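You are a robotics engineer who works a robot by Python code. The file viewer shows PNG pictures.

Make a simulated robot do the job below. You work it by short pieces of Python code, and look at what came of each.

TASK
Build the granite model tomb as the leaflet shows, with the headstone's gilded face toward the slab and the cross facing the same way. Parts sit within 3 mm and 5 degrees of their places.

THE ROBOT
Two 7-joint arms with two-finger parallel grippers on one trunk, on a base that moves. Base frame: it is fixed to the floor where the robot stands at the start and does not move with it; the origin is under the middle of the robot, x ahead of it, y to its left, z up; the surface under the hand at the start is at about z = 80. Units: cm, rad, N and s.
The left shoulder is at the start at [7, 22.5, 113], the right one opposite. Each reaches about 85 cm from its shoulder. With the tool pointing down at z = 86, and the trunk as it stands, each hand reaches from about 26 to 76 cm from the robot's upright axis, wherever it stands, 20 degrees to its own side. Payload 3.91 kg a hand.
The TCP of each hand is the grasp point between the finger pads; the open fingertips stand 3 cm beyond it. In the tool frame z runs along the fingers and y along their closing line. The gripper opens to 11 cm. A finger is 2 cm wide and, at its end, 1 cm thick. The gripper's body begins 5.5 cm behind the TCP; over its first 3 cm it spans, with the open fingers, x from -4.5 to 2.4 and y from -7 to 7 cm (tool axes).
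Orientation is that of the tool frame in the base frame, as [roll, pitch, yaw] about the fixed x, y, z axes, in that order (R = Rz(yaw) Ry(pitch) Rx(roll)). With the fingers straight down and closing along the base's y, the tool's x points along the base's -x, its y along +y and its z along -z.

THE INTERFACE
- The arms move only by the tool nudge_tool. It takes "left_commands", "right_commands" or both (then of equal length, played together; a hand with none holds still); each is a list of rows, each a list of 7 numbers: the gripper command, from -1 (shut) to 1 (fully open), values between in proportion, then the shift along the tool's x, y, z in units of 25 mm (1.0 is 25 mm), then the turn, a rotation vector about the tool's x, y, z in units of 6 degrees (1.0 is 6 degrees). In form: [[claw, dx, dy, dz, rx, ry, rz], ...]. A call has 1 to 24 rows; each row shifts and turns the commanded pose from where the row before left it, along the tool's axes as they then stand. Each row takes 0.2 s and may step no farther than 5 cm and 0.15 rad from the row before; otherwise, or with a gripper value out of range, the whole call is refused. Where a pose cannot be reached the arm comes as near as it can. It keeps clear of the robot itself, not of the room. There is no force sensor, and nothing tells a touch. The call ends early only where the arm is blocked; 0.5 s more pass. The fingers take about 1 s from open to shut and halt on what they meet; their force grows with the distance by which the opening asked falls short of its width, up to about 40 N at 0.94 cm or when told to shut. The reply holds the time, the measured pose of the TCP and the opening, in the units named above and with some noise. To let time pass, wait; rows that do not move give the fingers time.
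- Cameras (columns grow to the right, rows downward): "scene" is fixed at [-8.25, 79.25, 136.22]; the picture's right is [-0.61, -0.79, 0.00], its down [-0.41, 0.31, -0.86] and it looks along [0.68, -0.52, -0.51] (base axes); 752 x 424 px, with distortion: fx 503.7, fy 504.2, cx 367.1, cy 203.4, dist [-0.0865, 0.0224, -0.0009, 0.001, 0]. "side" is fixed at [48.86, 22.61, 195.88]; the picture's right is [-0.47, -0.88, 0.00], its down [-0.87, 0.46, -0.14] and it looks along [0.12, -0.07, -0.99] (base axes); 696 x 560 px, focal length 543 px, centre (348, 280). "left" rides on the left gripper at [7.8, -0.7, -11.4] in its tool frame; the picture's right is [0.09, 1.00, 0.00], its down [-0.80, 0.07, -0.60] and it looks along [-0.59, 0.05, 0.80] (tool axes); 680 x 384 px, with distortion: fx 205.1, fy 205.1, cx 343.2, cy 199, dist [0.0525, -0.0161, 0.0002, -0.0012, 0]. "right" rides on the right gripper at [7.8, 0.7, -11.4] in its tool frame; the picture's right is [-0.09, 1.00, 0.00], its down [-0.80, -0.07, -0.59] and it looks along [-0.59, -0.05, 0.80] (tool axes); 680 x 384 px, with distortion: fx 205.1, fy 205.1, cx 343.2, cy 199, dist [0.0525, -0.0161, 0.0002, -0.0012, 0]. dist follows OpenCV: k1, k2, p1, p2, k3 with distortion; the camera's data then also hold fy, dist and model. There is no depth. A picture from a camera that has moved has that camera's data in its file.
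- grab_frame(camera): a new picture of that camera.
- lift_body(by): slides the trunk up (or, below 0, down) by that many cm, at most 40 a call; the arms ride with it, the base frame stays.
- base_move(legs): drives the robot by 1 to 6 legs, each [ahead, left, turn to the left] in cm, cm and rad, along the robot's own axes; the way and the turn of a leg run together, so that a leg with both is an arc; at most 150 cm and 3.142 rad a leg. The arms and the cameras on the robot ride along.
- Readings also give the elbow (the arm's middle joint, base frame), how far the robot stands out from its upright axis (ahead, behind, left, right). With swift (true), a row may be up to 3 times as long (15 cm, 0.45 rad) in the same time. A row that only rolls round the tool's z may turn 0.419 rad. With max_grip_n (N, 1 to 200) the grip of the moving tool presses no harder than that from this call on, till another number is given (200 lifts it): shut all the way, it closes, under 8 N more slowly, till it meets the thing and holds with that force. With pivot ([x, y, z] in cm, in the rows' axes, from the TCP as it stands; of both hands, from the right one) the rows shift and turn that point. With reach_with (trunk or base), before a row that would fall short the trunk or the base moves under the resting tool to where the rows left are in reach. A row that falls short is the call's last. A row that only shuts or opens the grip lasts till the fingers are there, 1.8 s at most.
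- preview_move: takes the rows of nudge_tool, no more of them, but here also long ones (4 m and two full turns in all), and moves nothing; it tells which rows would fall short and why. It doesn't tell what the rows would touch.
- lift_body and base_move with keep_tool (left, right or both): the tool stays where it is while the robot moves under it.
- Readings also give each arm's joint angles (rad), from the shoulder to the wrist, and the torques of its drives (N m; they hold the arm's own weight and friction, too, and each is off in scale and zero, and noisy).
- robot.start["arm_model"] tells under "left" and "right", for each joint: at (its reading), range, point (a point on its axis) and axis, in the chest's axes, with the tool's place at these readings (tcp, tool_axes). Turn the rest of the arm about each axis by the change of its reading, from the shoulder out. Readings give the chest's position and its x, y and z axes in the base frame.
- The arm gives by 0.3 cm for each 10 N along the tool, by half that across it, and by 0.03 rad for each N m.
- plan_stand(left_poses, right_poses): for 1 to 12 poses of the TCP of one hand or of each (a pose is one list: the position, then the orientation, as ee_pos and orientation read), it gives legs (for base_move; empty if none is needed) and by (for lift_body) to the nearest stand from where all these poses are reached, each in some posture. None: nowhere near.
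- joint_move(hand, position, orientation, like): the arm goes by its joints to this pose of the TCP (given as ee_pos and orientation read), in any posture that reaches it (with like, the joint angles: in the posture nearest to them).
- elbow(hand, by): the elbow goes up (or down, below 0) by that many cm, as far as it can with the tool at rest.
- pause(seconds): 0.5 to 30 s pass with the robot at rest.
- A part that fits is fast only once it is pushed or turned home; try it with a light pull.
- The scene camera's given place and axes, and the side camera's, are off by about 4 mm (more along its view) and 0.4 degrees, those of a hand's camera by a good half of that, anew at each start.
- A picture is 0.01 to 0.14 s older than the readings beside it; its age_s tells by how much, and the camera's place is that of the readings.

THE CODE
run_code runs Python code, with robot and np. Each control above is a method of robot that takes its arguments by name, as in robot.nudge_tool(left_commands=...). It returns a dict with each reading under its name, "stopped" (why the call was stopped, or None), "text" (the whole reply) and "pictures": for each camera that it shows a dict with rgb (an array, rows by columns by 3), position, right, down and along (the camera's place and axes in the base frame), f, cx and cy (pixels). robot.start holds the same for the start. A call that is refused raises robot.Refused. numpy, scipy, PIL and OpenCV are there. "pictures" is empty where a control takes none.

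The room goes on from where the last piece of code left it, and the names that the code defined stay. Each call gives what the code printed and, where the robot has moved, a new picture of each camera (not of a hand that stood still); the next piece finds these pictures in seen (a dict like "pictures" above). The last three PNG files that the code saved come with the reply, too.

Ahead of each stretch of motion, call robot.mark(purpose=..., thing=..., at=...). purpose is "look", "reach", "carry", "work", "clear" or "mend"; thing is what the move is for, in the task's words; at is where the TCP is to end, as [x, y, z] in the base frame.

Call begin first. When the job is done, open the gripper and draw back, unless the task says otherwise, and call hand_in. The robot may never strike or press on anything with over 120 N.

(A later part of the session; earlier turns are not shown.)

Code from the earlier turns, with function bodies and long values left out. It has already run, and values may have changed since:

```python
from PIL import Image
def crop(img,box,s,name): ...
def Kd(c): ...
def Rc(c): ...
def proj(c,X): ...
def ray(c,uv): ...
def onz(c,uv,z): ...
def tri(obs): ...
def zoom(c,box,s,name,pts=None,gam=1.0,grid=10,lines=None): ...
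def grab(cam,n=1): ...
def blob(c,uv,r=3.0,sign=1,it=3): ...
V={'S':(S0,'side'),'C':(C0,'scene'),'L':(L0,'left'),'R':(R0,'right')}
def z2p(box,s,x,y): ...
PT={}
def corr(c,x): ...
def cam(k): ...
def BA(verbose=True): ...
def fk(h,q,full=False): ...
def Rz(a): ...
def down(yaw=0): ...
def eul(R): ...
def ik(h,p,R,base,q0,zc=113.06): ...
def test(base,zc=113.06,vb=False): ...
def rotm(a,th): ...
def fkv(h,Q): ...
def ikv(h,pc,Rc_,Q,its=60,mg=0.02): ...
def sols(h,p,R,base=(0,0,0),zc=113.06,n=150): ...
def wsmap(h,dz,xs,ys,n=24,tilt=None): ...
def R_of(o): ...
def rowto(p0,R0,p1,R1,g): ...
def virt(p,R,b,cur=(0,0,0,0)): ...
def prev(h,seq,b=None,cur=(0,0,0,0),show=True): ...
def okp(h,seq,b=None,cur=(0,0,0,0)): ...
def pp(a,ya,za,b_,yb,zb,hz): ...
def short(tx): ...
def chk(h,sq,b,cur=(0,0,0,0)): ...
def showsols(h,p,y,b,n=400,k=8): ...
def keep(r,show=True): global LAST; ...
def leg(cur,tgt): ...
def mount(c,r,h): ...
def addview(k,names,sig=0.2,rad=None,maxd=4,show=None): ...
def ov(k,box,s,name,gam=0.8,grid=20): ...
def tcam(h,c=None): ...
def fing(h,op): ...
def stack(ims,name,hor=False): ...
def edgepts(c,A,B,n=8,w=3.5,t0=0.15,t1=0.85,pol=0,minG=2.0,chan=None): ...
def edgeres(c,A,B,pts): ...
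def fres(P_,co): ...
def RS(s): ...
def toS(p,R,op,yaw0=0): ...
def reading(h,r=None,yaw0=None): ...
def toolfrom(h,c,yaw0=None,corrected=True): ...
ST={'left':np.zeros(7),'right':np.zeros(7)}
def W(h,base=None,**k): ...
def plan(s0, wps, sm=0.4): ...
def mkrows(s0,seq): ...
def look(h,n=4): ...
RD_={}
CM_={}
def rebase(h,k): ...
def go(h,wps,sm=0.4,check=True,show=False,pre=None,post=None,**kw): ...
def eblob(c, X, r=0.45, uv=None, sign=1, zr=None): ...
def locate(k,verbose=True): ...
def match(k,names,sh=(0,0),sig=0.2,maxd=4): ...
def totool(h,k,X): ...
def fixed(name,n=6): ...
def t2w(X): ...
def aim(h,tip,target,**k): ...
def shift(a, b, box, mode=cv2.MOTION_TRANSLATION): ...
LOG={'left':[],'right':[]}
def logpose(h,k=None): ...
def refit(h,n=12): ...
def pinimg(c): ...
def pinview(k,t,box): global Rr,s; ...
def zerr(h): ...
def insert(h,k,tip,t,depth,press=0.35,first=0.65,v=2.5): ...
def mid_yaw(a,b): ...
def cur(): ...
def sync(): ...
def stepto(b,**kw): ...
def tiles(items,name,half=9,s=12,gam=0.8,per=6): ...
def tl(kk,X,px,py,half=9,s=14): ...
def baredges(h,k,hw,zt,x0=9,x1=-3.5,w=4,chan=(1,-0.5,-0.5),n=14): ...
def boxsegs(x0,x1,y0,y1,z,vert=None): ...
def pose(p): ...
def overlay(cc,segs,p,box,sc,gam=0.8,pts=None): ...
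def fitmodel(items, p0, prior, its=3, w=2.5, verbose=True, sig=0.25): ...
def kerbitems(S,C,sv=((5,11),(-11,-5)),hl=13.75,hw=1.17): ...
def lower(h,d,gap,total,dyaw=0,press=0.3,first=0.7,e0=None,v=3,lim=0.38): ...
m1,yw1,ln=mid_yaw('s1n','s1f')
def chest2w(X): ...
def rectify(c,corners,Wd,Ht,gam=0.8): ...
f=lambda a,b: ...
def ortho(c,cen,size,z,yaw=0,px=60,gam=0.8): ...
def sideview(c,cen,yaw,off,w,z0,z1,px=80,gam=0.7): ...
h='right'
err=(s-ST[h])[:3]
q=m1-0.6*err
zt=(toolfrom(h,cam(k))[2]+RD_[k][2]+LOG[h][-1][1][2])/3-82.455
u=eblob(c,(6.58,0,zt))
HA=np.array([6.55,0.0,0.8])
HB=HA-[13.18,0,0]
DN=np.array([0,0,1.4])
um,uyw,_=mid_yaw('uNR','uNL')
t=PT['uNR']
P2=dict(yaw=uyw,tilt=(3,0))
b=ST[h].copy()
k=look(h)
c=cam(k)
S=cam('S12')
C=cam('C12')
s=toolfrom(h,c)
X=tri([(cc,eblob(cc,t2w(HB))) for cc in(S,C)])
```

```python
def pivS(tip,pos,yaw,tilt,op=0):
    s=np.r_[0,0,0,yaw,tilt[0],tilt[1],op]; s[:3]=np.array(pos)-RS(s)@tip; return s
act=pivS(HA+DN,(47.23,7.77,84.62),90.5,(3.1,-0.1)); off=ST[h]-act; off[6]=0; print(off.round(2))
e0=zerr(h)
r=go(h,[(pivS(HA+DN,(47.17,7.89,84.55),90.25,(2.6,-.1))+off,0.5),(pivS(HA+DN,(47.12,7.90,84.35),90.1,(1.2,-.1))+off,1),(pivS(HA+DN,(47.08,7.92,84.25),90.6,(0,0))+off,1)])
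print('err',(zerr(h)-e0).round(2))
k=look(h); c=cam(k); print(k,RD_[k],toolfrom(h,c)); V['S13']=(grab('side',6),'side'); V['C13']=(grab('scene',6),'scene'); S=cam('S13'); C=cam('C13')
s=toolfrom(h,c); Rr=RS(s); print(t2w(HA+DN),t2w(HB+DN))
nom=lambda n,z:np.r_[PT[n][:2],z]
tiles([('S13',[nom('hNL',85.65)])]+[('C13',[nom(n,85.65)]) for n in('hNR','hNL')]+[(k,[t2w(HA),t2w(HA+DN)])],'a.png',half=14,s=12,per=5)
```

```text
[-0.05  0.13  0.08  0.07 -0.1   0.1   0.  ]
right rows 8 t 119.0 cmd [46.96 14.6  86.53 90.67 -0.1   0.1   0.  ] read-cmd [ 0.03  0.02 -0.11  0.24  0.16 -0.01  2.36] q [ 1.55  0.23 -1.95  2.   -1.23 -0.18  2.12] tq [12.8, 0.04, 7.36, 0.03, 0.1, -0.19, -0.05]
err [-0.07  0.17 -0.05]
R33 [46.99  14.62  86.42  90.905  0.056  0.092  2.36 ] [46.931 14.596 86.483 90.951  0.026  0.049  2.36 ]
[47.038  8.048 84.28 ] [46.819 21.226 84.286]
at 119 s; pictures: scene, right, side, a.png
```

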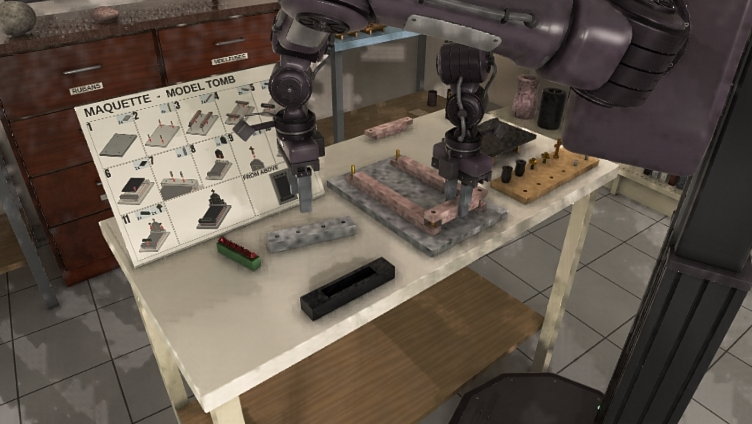

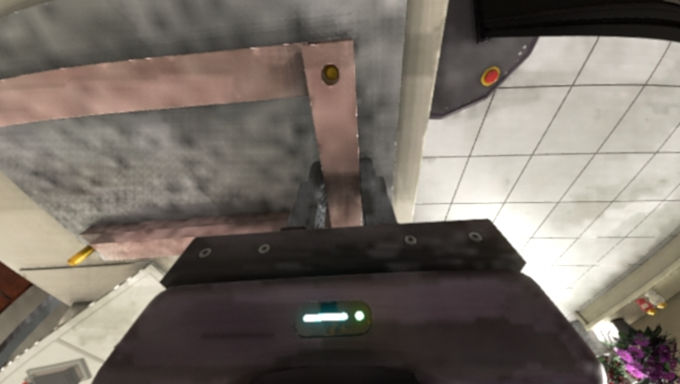

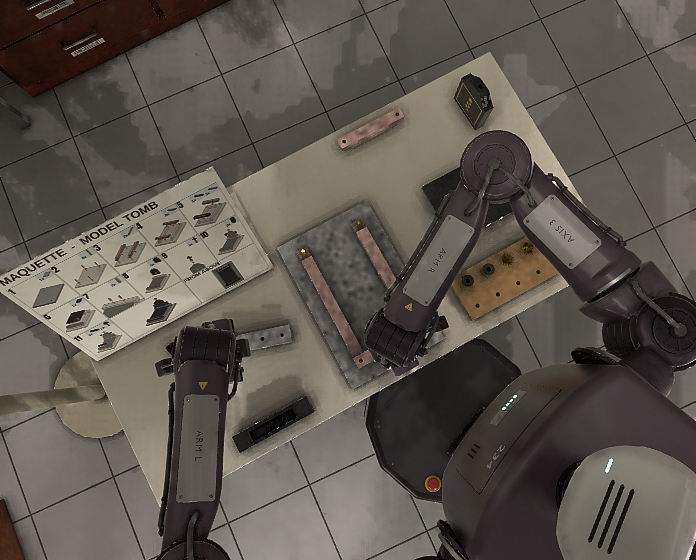

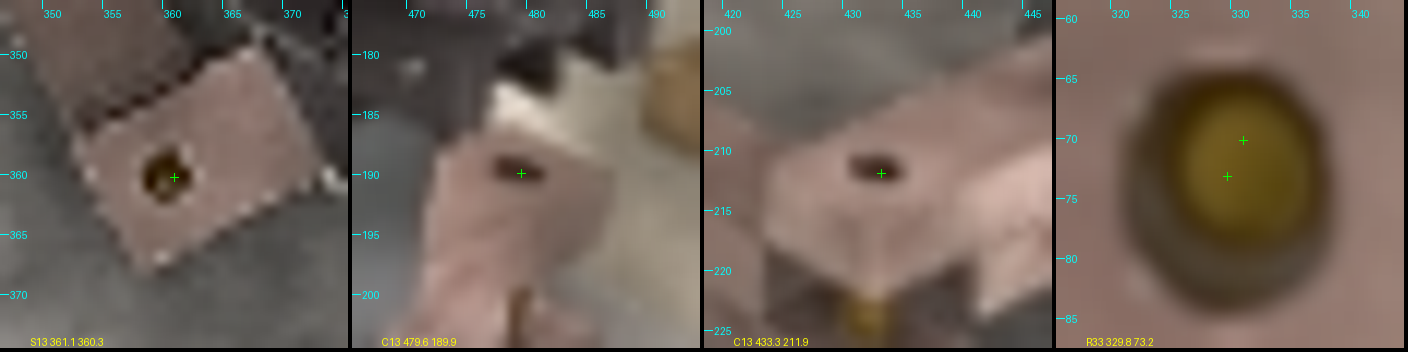

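```python
e0=zerr(h)
r=go(h,[(W(h,d=[0.0,-0.07,-0.4]),1.5),(W(h,d=[0.02,-0.07,-1.92]),2.5)])
print('err',(zerr(h)-e0).round(2))
k=look(h); c=cam(k); print(k,RD_[k],toolfrom(h,c)); V['S14']=(grab('side',6),'side'); V['C14']=(grab('scene',6),'scene'); S=cam('S14'); C=cam('C14')
SK=boxsegs(-7.8,7.8,-1.2,1.2,2.8)+boxsegs(-5.3,5.3,-1.2,1.2,0)+boxsegs(-7.8,7.8,-1.2,1.2,1.4)
hm,hyw,_=mid_yaw('hNR','hNL'); pk=np.r_[hm,hyw,0,0]
stack([overlay(C,SK,pk,(415,180,495,245),10),overlay(S,SK[:4],pk,(345,340,385,380),12)],'a.png',True)
```

```text
right rows 7 t 120.6 cmd [46.98 14.53 84.61 90.67 -0.1   0.1   0.  ] read-cmd [ 0.13  0.08  1.74  0.12  0.39 -0.36  2.38] q [ 1.54  0.23 -1.95  1.99 -1.23 -0.19  2.1 ] tq [2.15, -0.11, -2.77, -3.58, 1.68, -0.83, -0.05]
err [0.11 0.03 1.7 ]
R34 [47.11  14.61  86.35  90.79   0.29  -0.259  2.38 ] [47.064 14.517 86.112 90.942  0.287 -0.265  2.38 ]
at 121 s; pictures: scene, side, a.png
```

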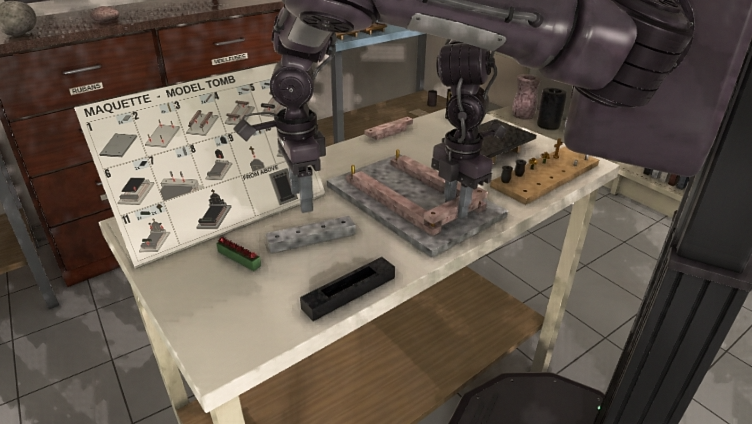

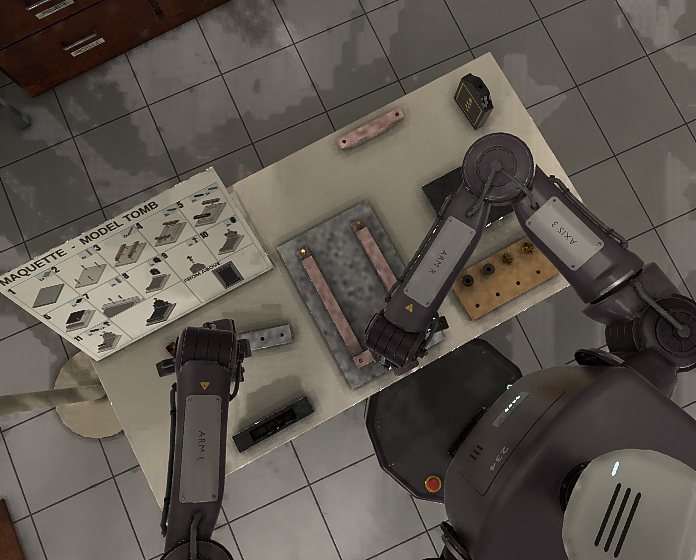

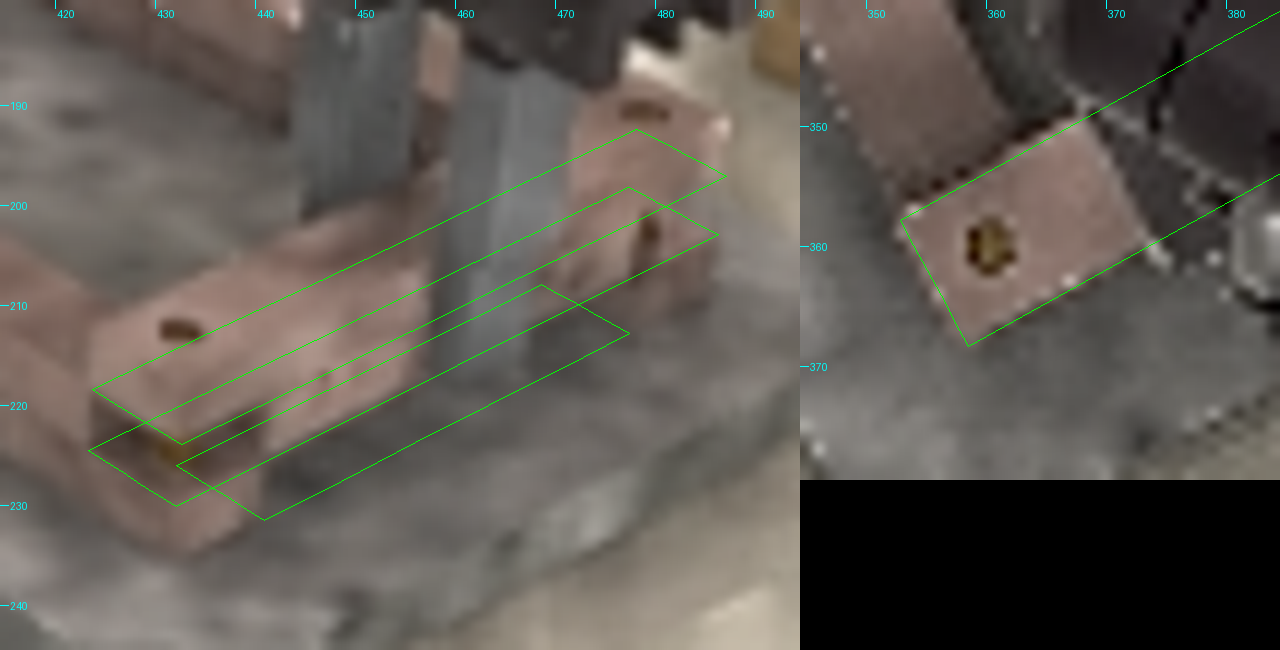

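```python
robot.mark(purpose='mend',thing='first short kerb',at=[47.0,14.5,84.9])
c34=V['R34'][0]
r=go(h,[(W(h,d=[0,0,1.85]),4)])
k=look(h); c=cam(k); print(k,RD_[k],toolfrom(h,c)); V['S15']=(grab('side',6),'side'); V['C15']=(grab('scene',6),'scene')
print('kerb in hand',shift(V['R33'][0],c34,(300,35,360,95)),shift(V['R33'][0],V[k][0],(300,35,360,95)))
S=cam('S10'); ims=[]
for n in('NR','NL','FR','FL'): ims.append(ortho(S,PT['h'+n],(4,4),84.07,0.7,85))
ims2=[ortho(S,PT['h'+n],(4,4),82.67,0.7,85) for n in('NR','NL','FR','FL')]
o=Image.new('RGB',(345*4,345*2))
for i,im in enumerate(ims+ims2): o.paste(im,(345*(i%4),345*(i//4)))
o.save('a.png')
S=cam('S15'); stack([ortho(S,PT['hNL'],(5,5),z,0.7,85) for z in(82.67,84.07,85.6)],'b.png',True)
```

```text
right rows 5 t 121.9 cmd [46.98 14.53 86.46 90.67 -0.1   0.1   0.  ] read-cmd [-0.07  0.1   0.16  0.18  0.21 -0.06  2.38] q [ 1.54  0.23 -1.94  2.   -1.24 -0.18  2.12] tq [12.93, -0.54, 7.29, 0.28, 0.01, -0.11, -0.06]
R35 [46.91  14.63  86.62  90.848  0.114  0.036  2.38 ] [47.037 14.441 86.52  90.874  0.158  0.118  2.38 ]
kerb in hand (array([0.05, 0.12]), 0.943) (array([0.06, 0.02]), 0.974)
at 122 s; pictures: scene, side, a.png, b.png
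```

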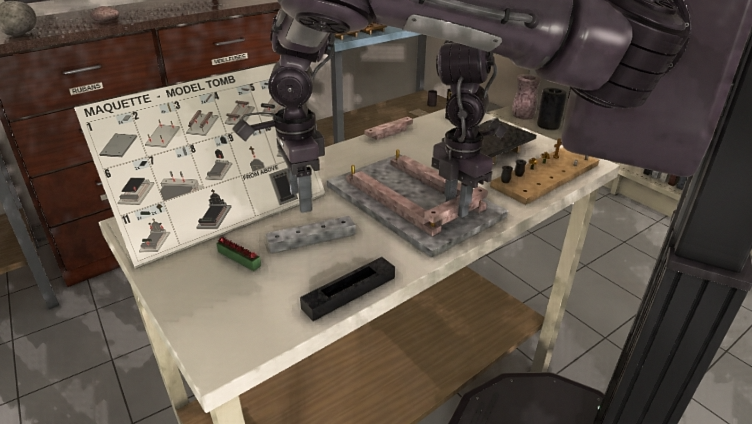

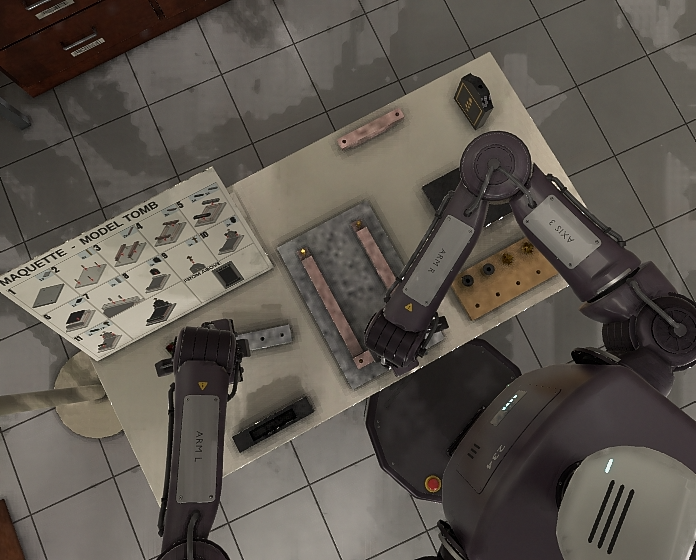

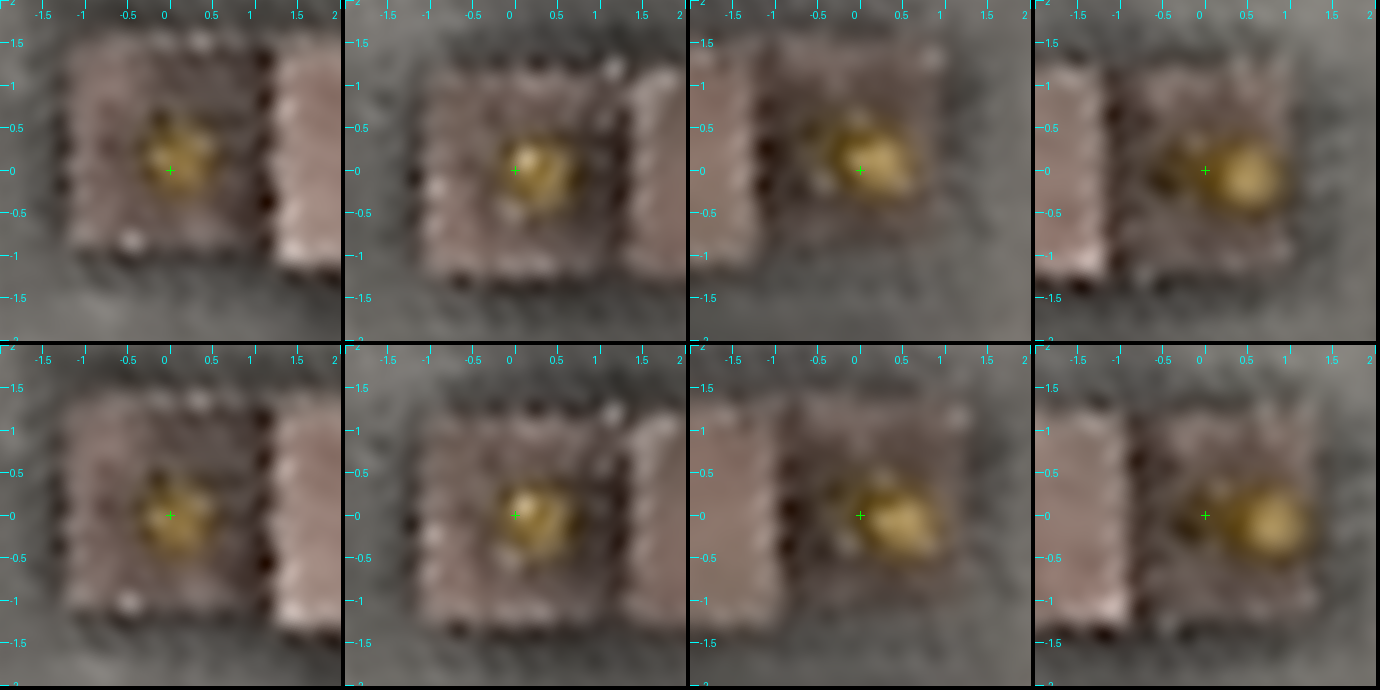

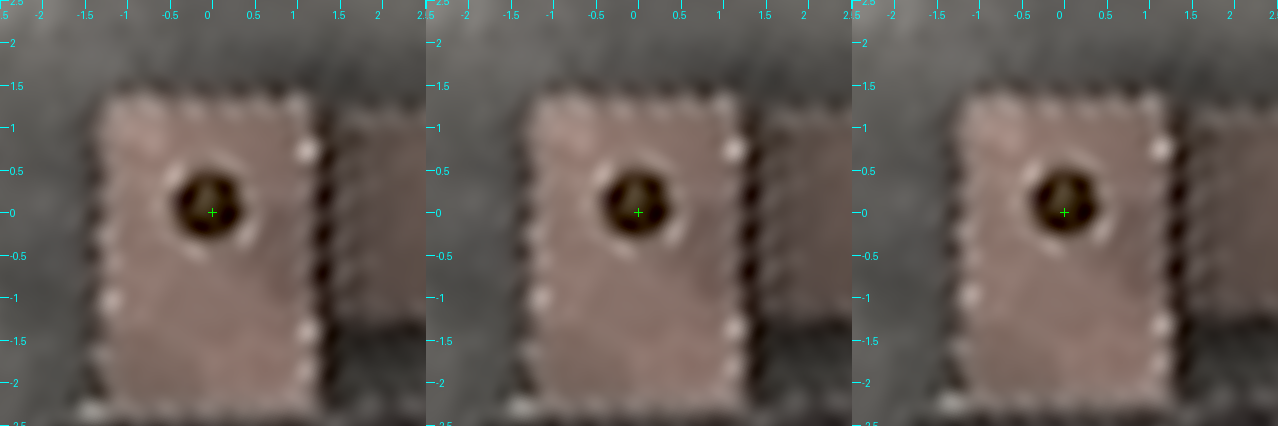

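```python
N0=nom('hNR',0); act=pivS(HA+DN,N0+[-0.03,0.11,84.27],90.8,(0.1,0.05)); off=ST[h]-act; off[6]=0; print(off.round(2))
e0=zerr(h); t0=reading(h)
r=go(h,[(pivS(HA+DN,N0+[-0.17,0.12,84.25],90.45,(0.5,0))+off,0.5),(pivS(HA+DN,N0+[-0.17,0.10,83.65],90.45,(3,0))+off,1)])
print('err',(zerr(h)-e0).round(2))
k=look(h); c=cam(k); print(k,RD_[k],toolfrom(h,c)); V['S16']=(grab('side',6),'side'); V['C16']=(grab('scene',6),'scene'); S=cam('S16'); C=cam('C16')
print('kerb in hand',shift(V['R33'][0],V[k][0],(300,35,360,95)))
stack([ortho(S,PT['hNL'],(5,5),85.7,0.7,85),zoom(C,(415,180,495,245),8,None,gam=0.7,pts=proj(C,[nom('hNR',85.05),nom('hNL',85.74)])),zoom(c,(270,20,390,130),5,None)],'b.png',True)
```

```text
[-0.01 -0.05 -0.02 -0.13 -0.2   0.05  0.  ]
right rows 7 t 123.5 cmd [46.88 14.4  86.17 90.32  2.8   0.05  0.  ] read-cmd [ 0.09  0.18  0.09 -0.04 -0.11  0.05  2.38] q [ 1.53  0.27 -1.95  2.04 -1.2  -0.23  2.11] tq [12.16, 0.37, 7.05, 0.74, 0.2, 0.0, -0.04]
err [ 0.04  0.14 -0.07]
R36 [46.97  14.58  86.26  90.277  2.692  0.104  2.38 ] [46.854 14.505 86.151 90.364  2.711  0.086  2.38 ]
kerb in hand (array([-0.12,  0.11]), 0.854)
at 124 s; pictures: scene, right, side, b.png
```

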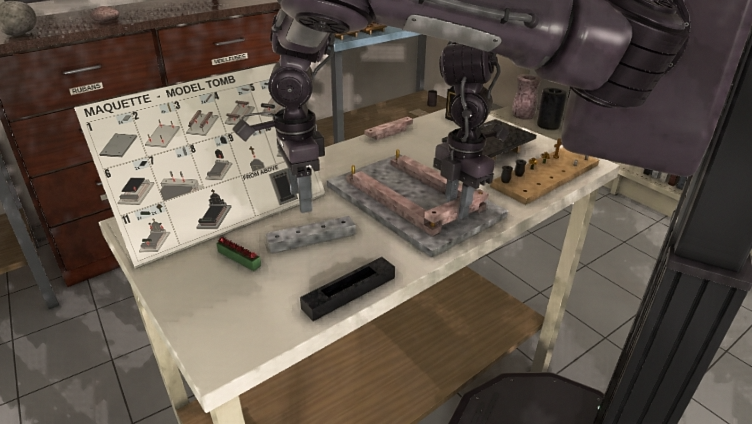

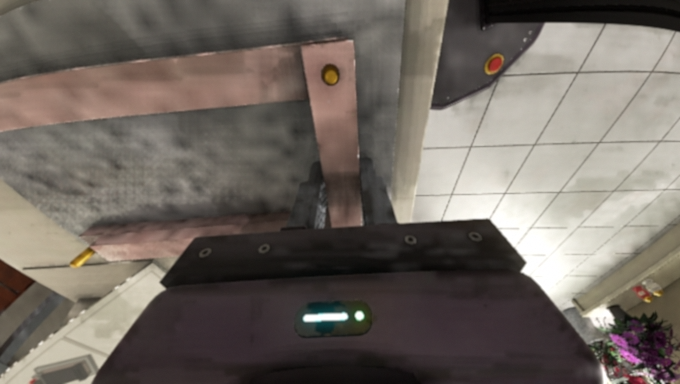

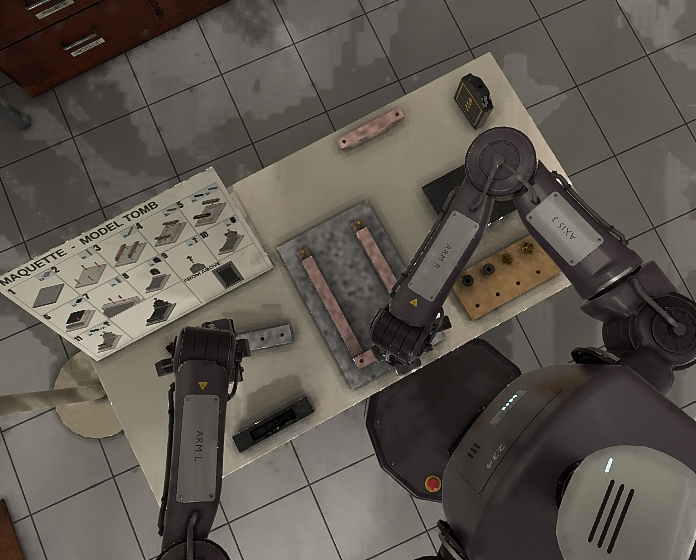

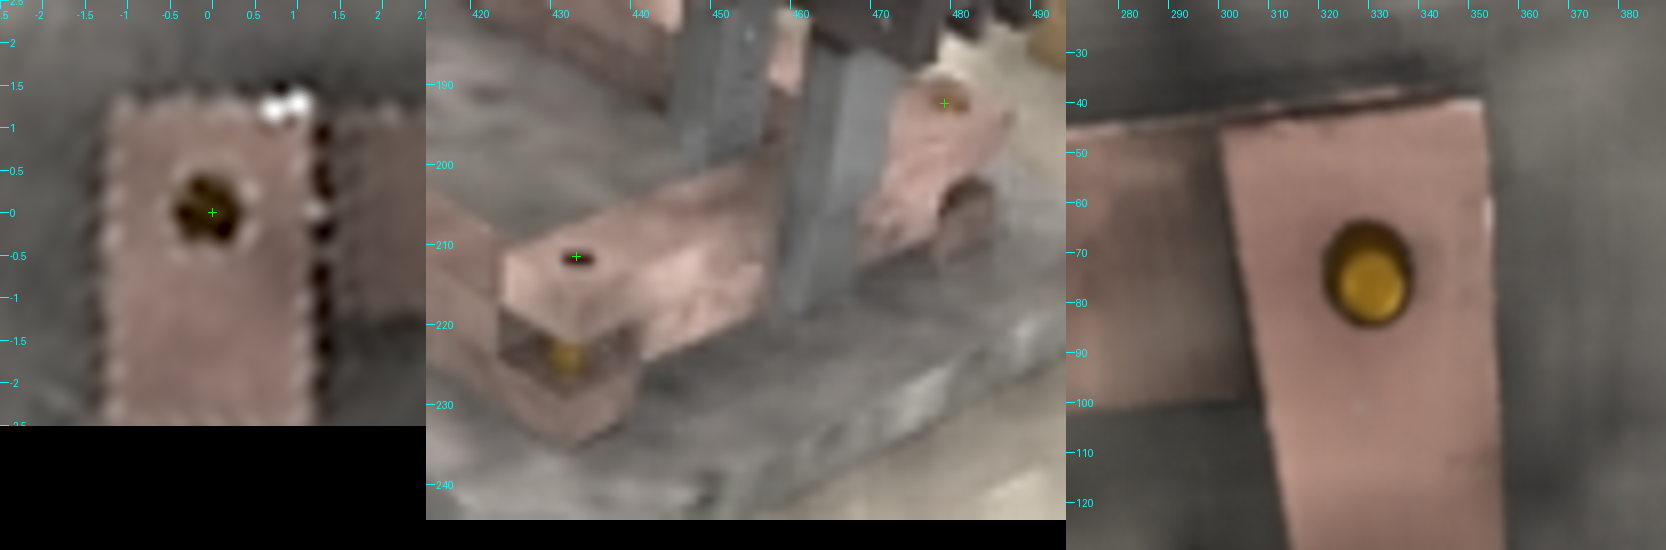

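```python
e0=zerr(h)
r=go(h,[(pivS(HA+DN,N0+[-0.17,-0.16,83.58],90.45,(3,0))+off,0.5),(pivS(HA+DN,N0+[-0.17,-0.19,83.55],90.45,(0.2,0))+off,1)])
print('err',(zerr(h)-e0).round(2))
k=look(h); c=cam(k); print(k,RD_[k],toolfrom(h,c)); V['S17']=(grab('side',6),'side'); V['C17']=(grab('scene',6),'scene'); S=cam('S17'); C=cam('C17')
stack([ortho(S,PT['hNL'],(5,5),85.1,0.7,85),zoom(C,(415,180,495,245),8,None,gam=0.7,pts=proj(C,[nom('hNR',85.0),nom('hNL',85.0)])),zoom(c,(270,20,390,130),5,None)],'b.png',True)
```

```text
right rows 9 t 125.5 cmd [46.88 14.23 85.75 90.32 -0.    0.05  0.  ] read-cmd [-0.12  0.13  0.15 -0.04 -0.12  0.04  2.38] q [ 1.54  0.23 -1.96  2.   -1.22 -0.2   2.12] tq [11.87, 0.86, 5.97, 0.46, -0.88, 0.2, -0.04]
err [-0.14  0.01  0.03]
R37 [46.76  14.36  85.9   90.275 -0.115  0.091  2.38 ] [46.778 14.403 85.728 90.399 -0.008  0.089  2.38 ]
at 125 s; pictures: scene, right, side, b.png
```

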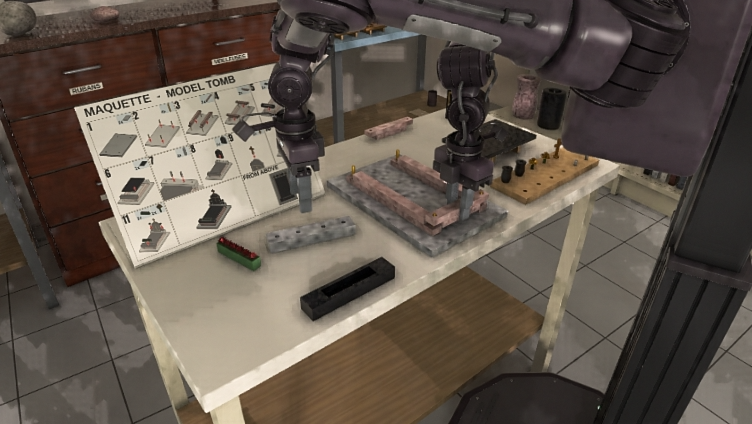

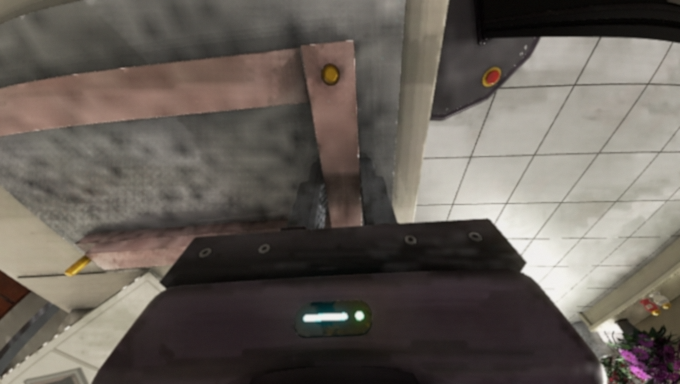

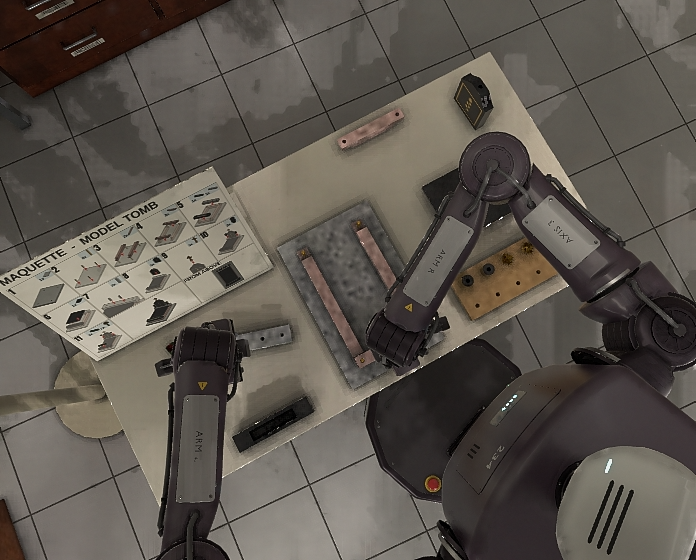

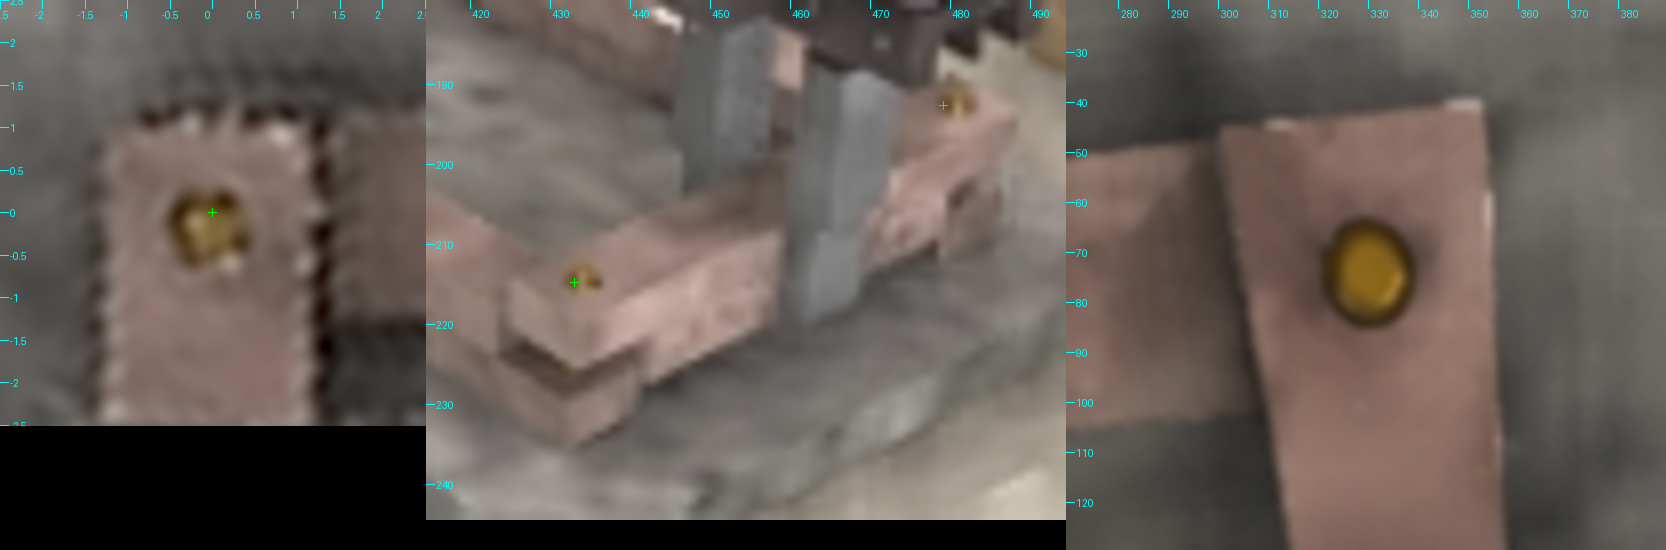

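```python
robot.mark(purpose='carry',thing='first short kerb',at=[47.0,14.5,84.9])
e0=zerr(h)
r=go(h,[(W(h,d=[0.11,0.17,-0.6],yaw=ST[h][3]+0.45),1.2),(W(h,d=[0.11,0.17,-1.2],yaw=ST[h][3]+0.45),1.5)])
print('err',(zerr(h)-e0).round(2))
k=look(h); c=cam(k); print(k,RD_[k],toolfrom(h,c)); V['S18']=(grab('side',6),'side'); V['C18']=(grab('scene',6),'scene'); S=cam('S18'); C=cam('C18')
stack([ortho(S,PT['hNL'],(5,5),84.07,0.7,85),overlay(C,SK,pk,(415,180,495,245),8,pts=[nom('hNR',85.08),nom('hNL',85.08)])],'b.png',True)
```

```text
right rows 7 t 126.9 cmd [46.99 14.4  84.55 90.77 -0.    0.05  0.  ] read-cmd [ 0.04  0.12  0.28  0.02  0.17 -0.01  2.38] q [ 1.52  0.22 -1.98  1.98 -1.2  -0.22  2.09] tq [11.14, -0.89, 5.14, -0.87, 0.0, -0.13, 0.07]
err [ 0.13 -0.06  0.17]
R38 [47.03  14.52  84.83  90.791  0.171  0.036  2.38 ] [46.994 14.468 84.741 90.813  0.146 -0.077  2.38 ]
at 127 s; pictures: scene, right, side, b.png
```

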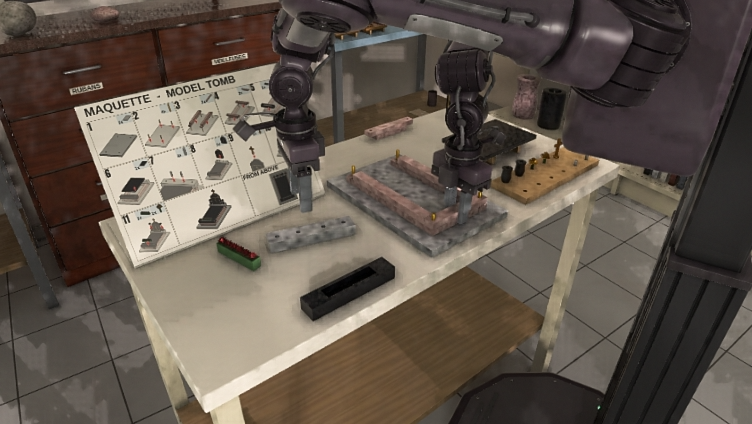

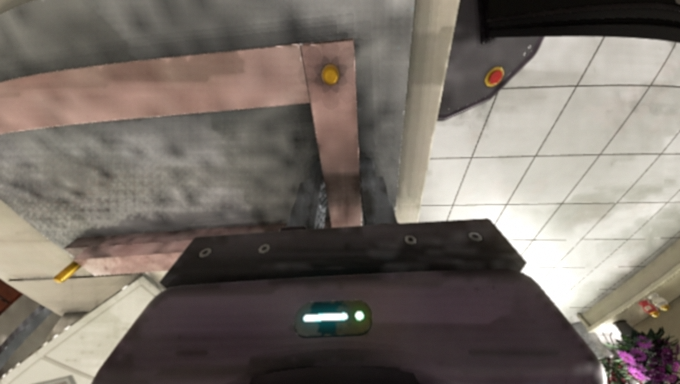

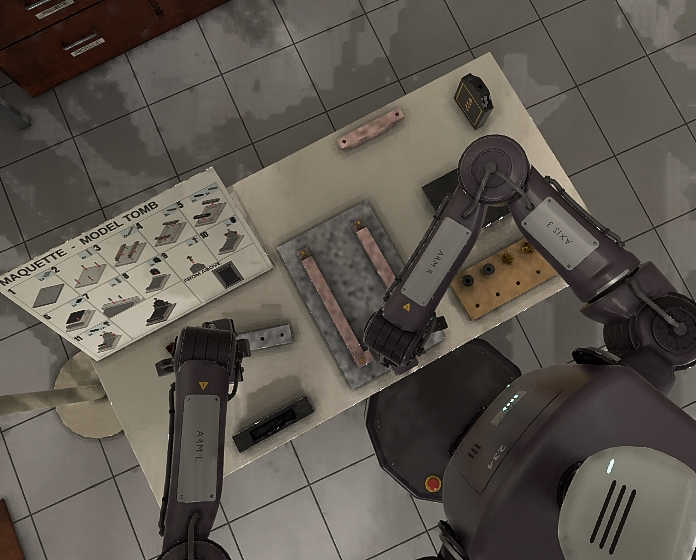

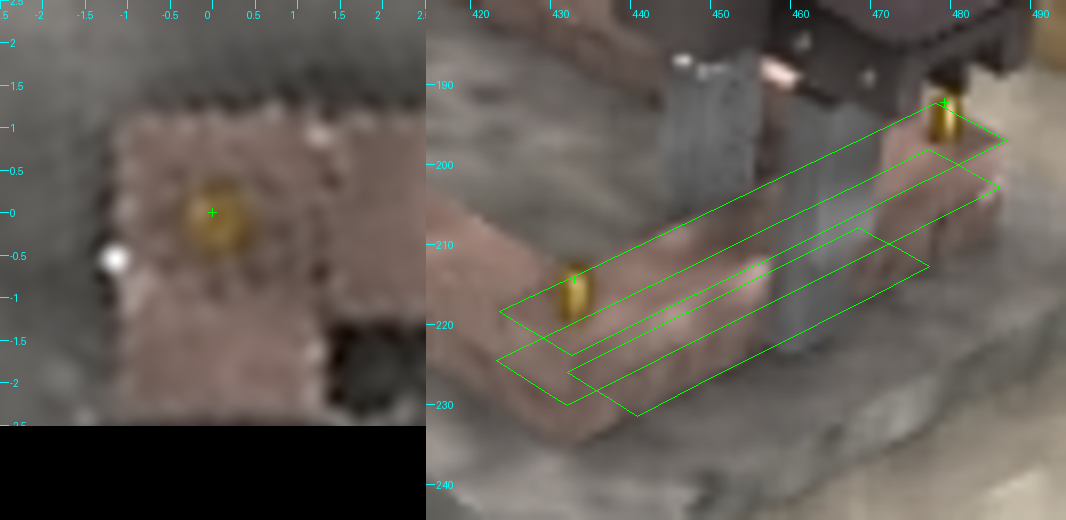

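```python
for kk in('R31','R33','R37'): LOG[h].append([CM_[kk],(RD_[kk]+toolfrom(h,cam(kk)))/2])
refit(h)
m2,yw2,ln=mid_yaw('s2r','s2l'); print(m2,yw2,ln)
S=fixed('side'); print([(eblob(S,PT[n])-proj(S,PT[n])[0]).round(1) for n in('s2r','s2l')])
robot.mark(purpose='clear',thing='first short kerb',at=[47,14.5,90])
r=go(h,[],pre=4.2)
robot.mark(purpose='reach',thing='second short kerb',at=[m2[0],m2[1],83.2])
K=dict(yaw=yw2,tilt=(0,0),op=4.4)
r=go(h,[(W(h,z=88.8),8),(W(h,d=[2,-0.8,6.3]),14),(W(h,p=[m2[0]-2,m2[1]+1,90],**K),22),(W(h,p=[m2[0],m2[1],87.3],**K),8)])
k=look(h); c=cam(k); print(k,RD_[k],toolfrom(h,c)); V['S19']=(grab('side',6),'side'); V['C19']=(grab('scene',6),'scene'); S=cam('S19'); C=cam('C19')
match(k,['s2r','s2l'],maxd=6); locate(k); logpose(h,k)
ims=[ortho(S,PT['h'+n],(4,4),z,0.7,80) for z in(84.07,82.67) for n in('FR','FL')]; stack(ims,'a.png',True)
tiles([(kk,[nom('h'+n,85.08),PT['u'+n]]) for kk in('S19','C19') for n in('NR','NL','FR','FL')],'b.png',per=4,s=14)
```

```text
refit right [ 0.   -0.01  0.03] [-0.01  0.02 -0.  ] last res [-0.09  0.14  0.07 -0.01 -0.07  0.05]
[90.461 -4.318 82.457] 90.36533413002395 13.16963580854747
[array([ 0.1, -0.1]), array([0.1, 0. ])]
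right rows 1 t 127.7 cmd [46.97 14.41 84.55 90.79  0.    0.04  4.2 ] read-cmd [ 0.03  0.07  0.03 -0.06 -0.01  0.05 -0.03] q [ 1.51  0.22 -1.98  1.97 -1.2  -0.22  2.09] tq [11.82, -0.15, 6.23, 0.37, 0.15, -0.24, -0.03]
right rows 18 t 132.6 cmd [90.46 -4.32 87.3  90.37  0.    0.    4.4 ] read-cmd [-0.17 -0.08  0.1  -0.15 -0.06 -0.03 -0.01] q [ 1.53  0.37 -2.22  0.55 -1.14  0.53  0.69] tq [19.01, 0.11, 2.65, -4.82, 0.15, -0.14, -0.09]
R39 [90.29  -4.4   87.4   90.218 -0.057 -0.034  4.39 ] [90.257 -4.529 87.295 90.361 -0.118 -0.081  4.39 ]
R39 corr [-0.    0.02 -0.04] [-0.05  0.06  0.12] res {'s2l': (0.1, -0.0), 's2r': (-0.1, 0.0)} 
  tool [90.31 -4.42 87.23 90.41 -0.11 -0.09  4.39]
at 133 s; pictures: scene, right, side, a.png, b.png
```

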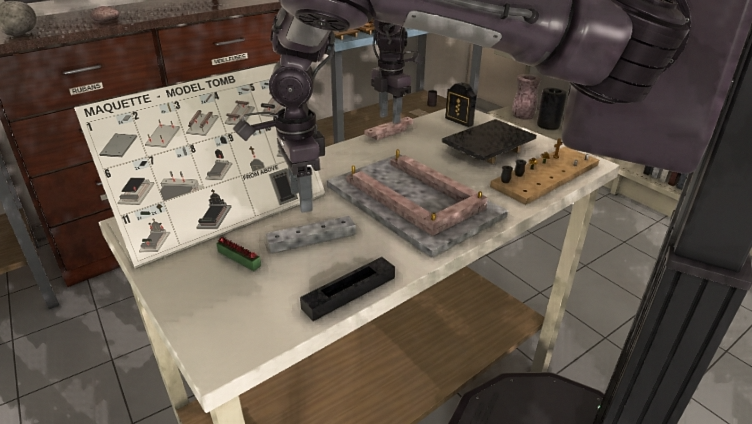

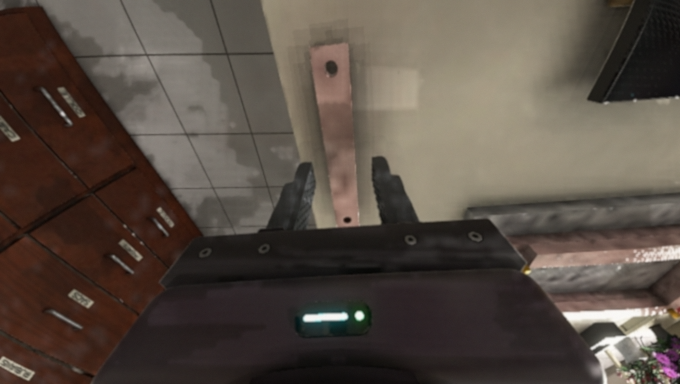

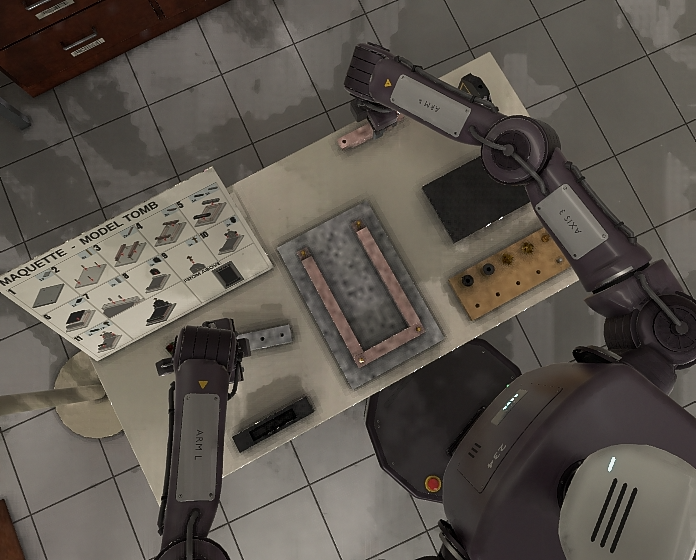

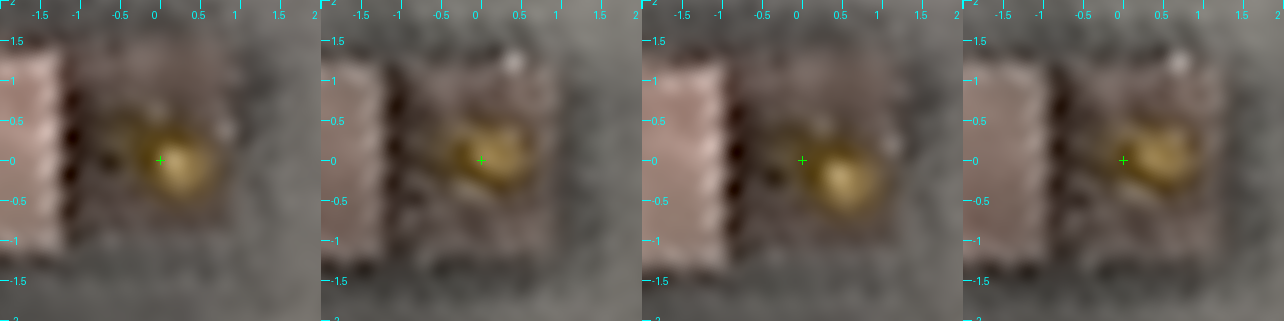

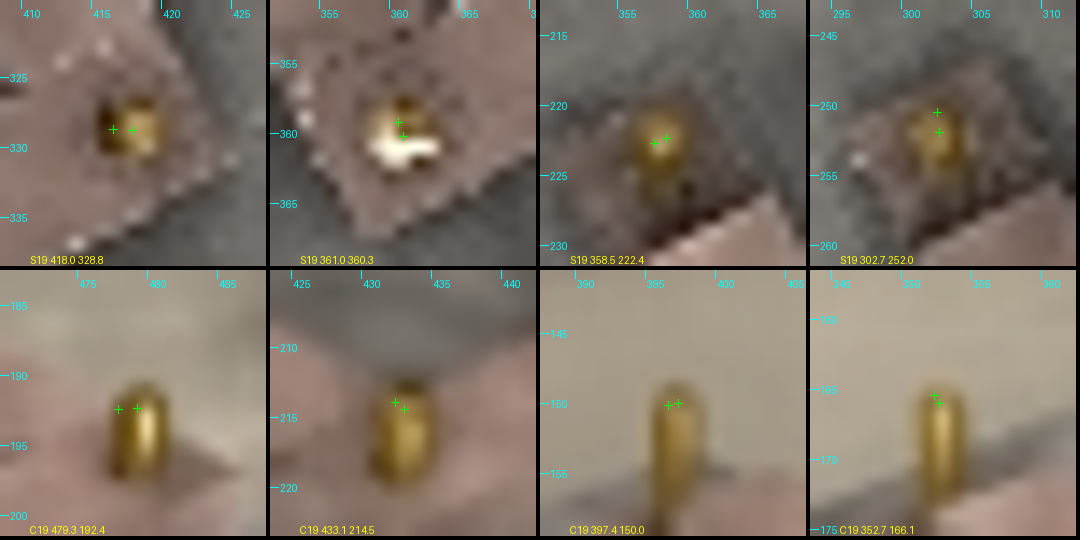

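```python
err=(toolfrom(h,cam(k))-ST[h])[:3]; q=m2-0.7*err
r=go(h,[(W(h,p=[q[0],q[1],85.5],**K),6),(W(h,p=[q[0],q[1],83.25],**K),6)],post=0)
k=look(h); c=tcam(h,V[k][0]); print(k,RD_[k],toolfrom(h,cam(k))); KG=k
zt=(toolfrom(h,cam(k))[2]+RD_[k][2])/2-82.455; u=eblob(c,(6.58,0,zt)); HA=onz(c,u,zt)[0]; print('HA',HA)
e0=baredges(h,k,1.2,zt,x0=5.5)
HA=np.array([HA[0],0.0,zt]); HB=HA-[13.18,0,0]
hm,hyw,_=mid_yaw('hFR','hFL'); t=nom('hFR',85.08)+[0,0.03,0]; P2=dict(yaw=hyw,tilt=(3,0))
robot.mark(purpose='carry',thing='second short kerb',at=[hm[0],hm[1],84.9])
r=go(h,[(W(h,z=85.5),6),(W(h,z=89.6,x=ST[h][0]-0.8),12),(W(h,p=[87,-1,90.6]),16),(aim(h,HA+DN,t+[0.7,-0.7,3.1],**P2),18),(aim(h,HA+DN,t+[0,0,2.4],**P2),6),(aim(h,HA+DN,t+[0,0,0.6],**P2),4)])
k=look(h); c=cam(k); print(k,RD_[k],toolfrom(h,c)); V['S20']=(grab('side',6),'side'); V['C20']=(grab('scene',6),'scene'); S=cam('S20'); C=cam('C20')
s=(toolfrom(h,c)+RD_[k])/2; Rr=RS(s); print(t2w(HA+DN),t2w(HB+DN),PT['hFR'],PT['hFL'])
tiles([(kk,[t2w(H),nom(n,85.08)]) for kk in('S20','C20') for H,n in((HA,'hFR'),(HB,'hFL'))]+[(tcam(h,V[k][0]),[HA,HA+DN,HA+DN+[0.03,0,0.6]])],'a.png',half=12,s=12,per=5)
```

```text
right rows 7 t 135.7 cmd [90.57 -4.25 83.25 90.37  0.    0.    0.  ] read-cmd [ 0.12  0.05  0.   -0.15 -0.17  0.21  2.37] q [ 1.4   0.24 -2.39  0.31 -1.03  0.72  0.73] tq [20.36, 1.14, 0.23, -6.51, -0.17, -0.34, 0.06]
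R40 [90.69  -4.2   83.25  90.217 -0.173  0.205  2.37 ] [90.62  -4.241 83.133 90.4   -0.177  0.229  2.37 ]
HA [6.593 0.012 0.737]
-1 [-1.202  0.   ] [ 0.01 -0.01  0.   -0.    0.   -0.01 -0.02  0.01  0.02  0.   -0.13 -0.25  0.02 -0.01]
1 [ 1.21  -0.004] [ 0.02  0.02 -0.   -0.01  0.05  0.   -0.01 -0.03 -0.04 -0.03 -0.    0.05  0.04  0.01]
centre y 0.004 slope deg -0.11 width 2.41
right rows 16 t 139.8 cmd [72.2  14.75 88.16 90.65  3.    0.    0.  ] read-cmd [-0.21  0.23  0.09 -0.14 -0.02  0.12  2.37] q [ 1.56  0.39 -1.87  1.34 -1.22  0.07  1.34] tq [18.23, 0.07, 7.68, -1.19, 0.03, -0.24, -0.03]
R41 [71.99  14.98  88.25  90.506  2.978  0.117  2.37 ] [72.092 14.87  88.148 90.639  3.037  0.21   2.37 ]
[72.1    8.454 85.719] [71.97  21.615 86.411] [72.277  8.248 81.269] [72.127 21.402 81.288]
at 140 s; pictures: scene, right, side, a.png
```

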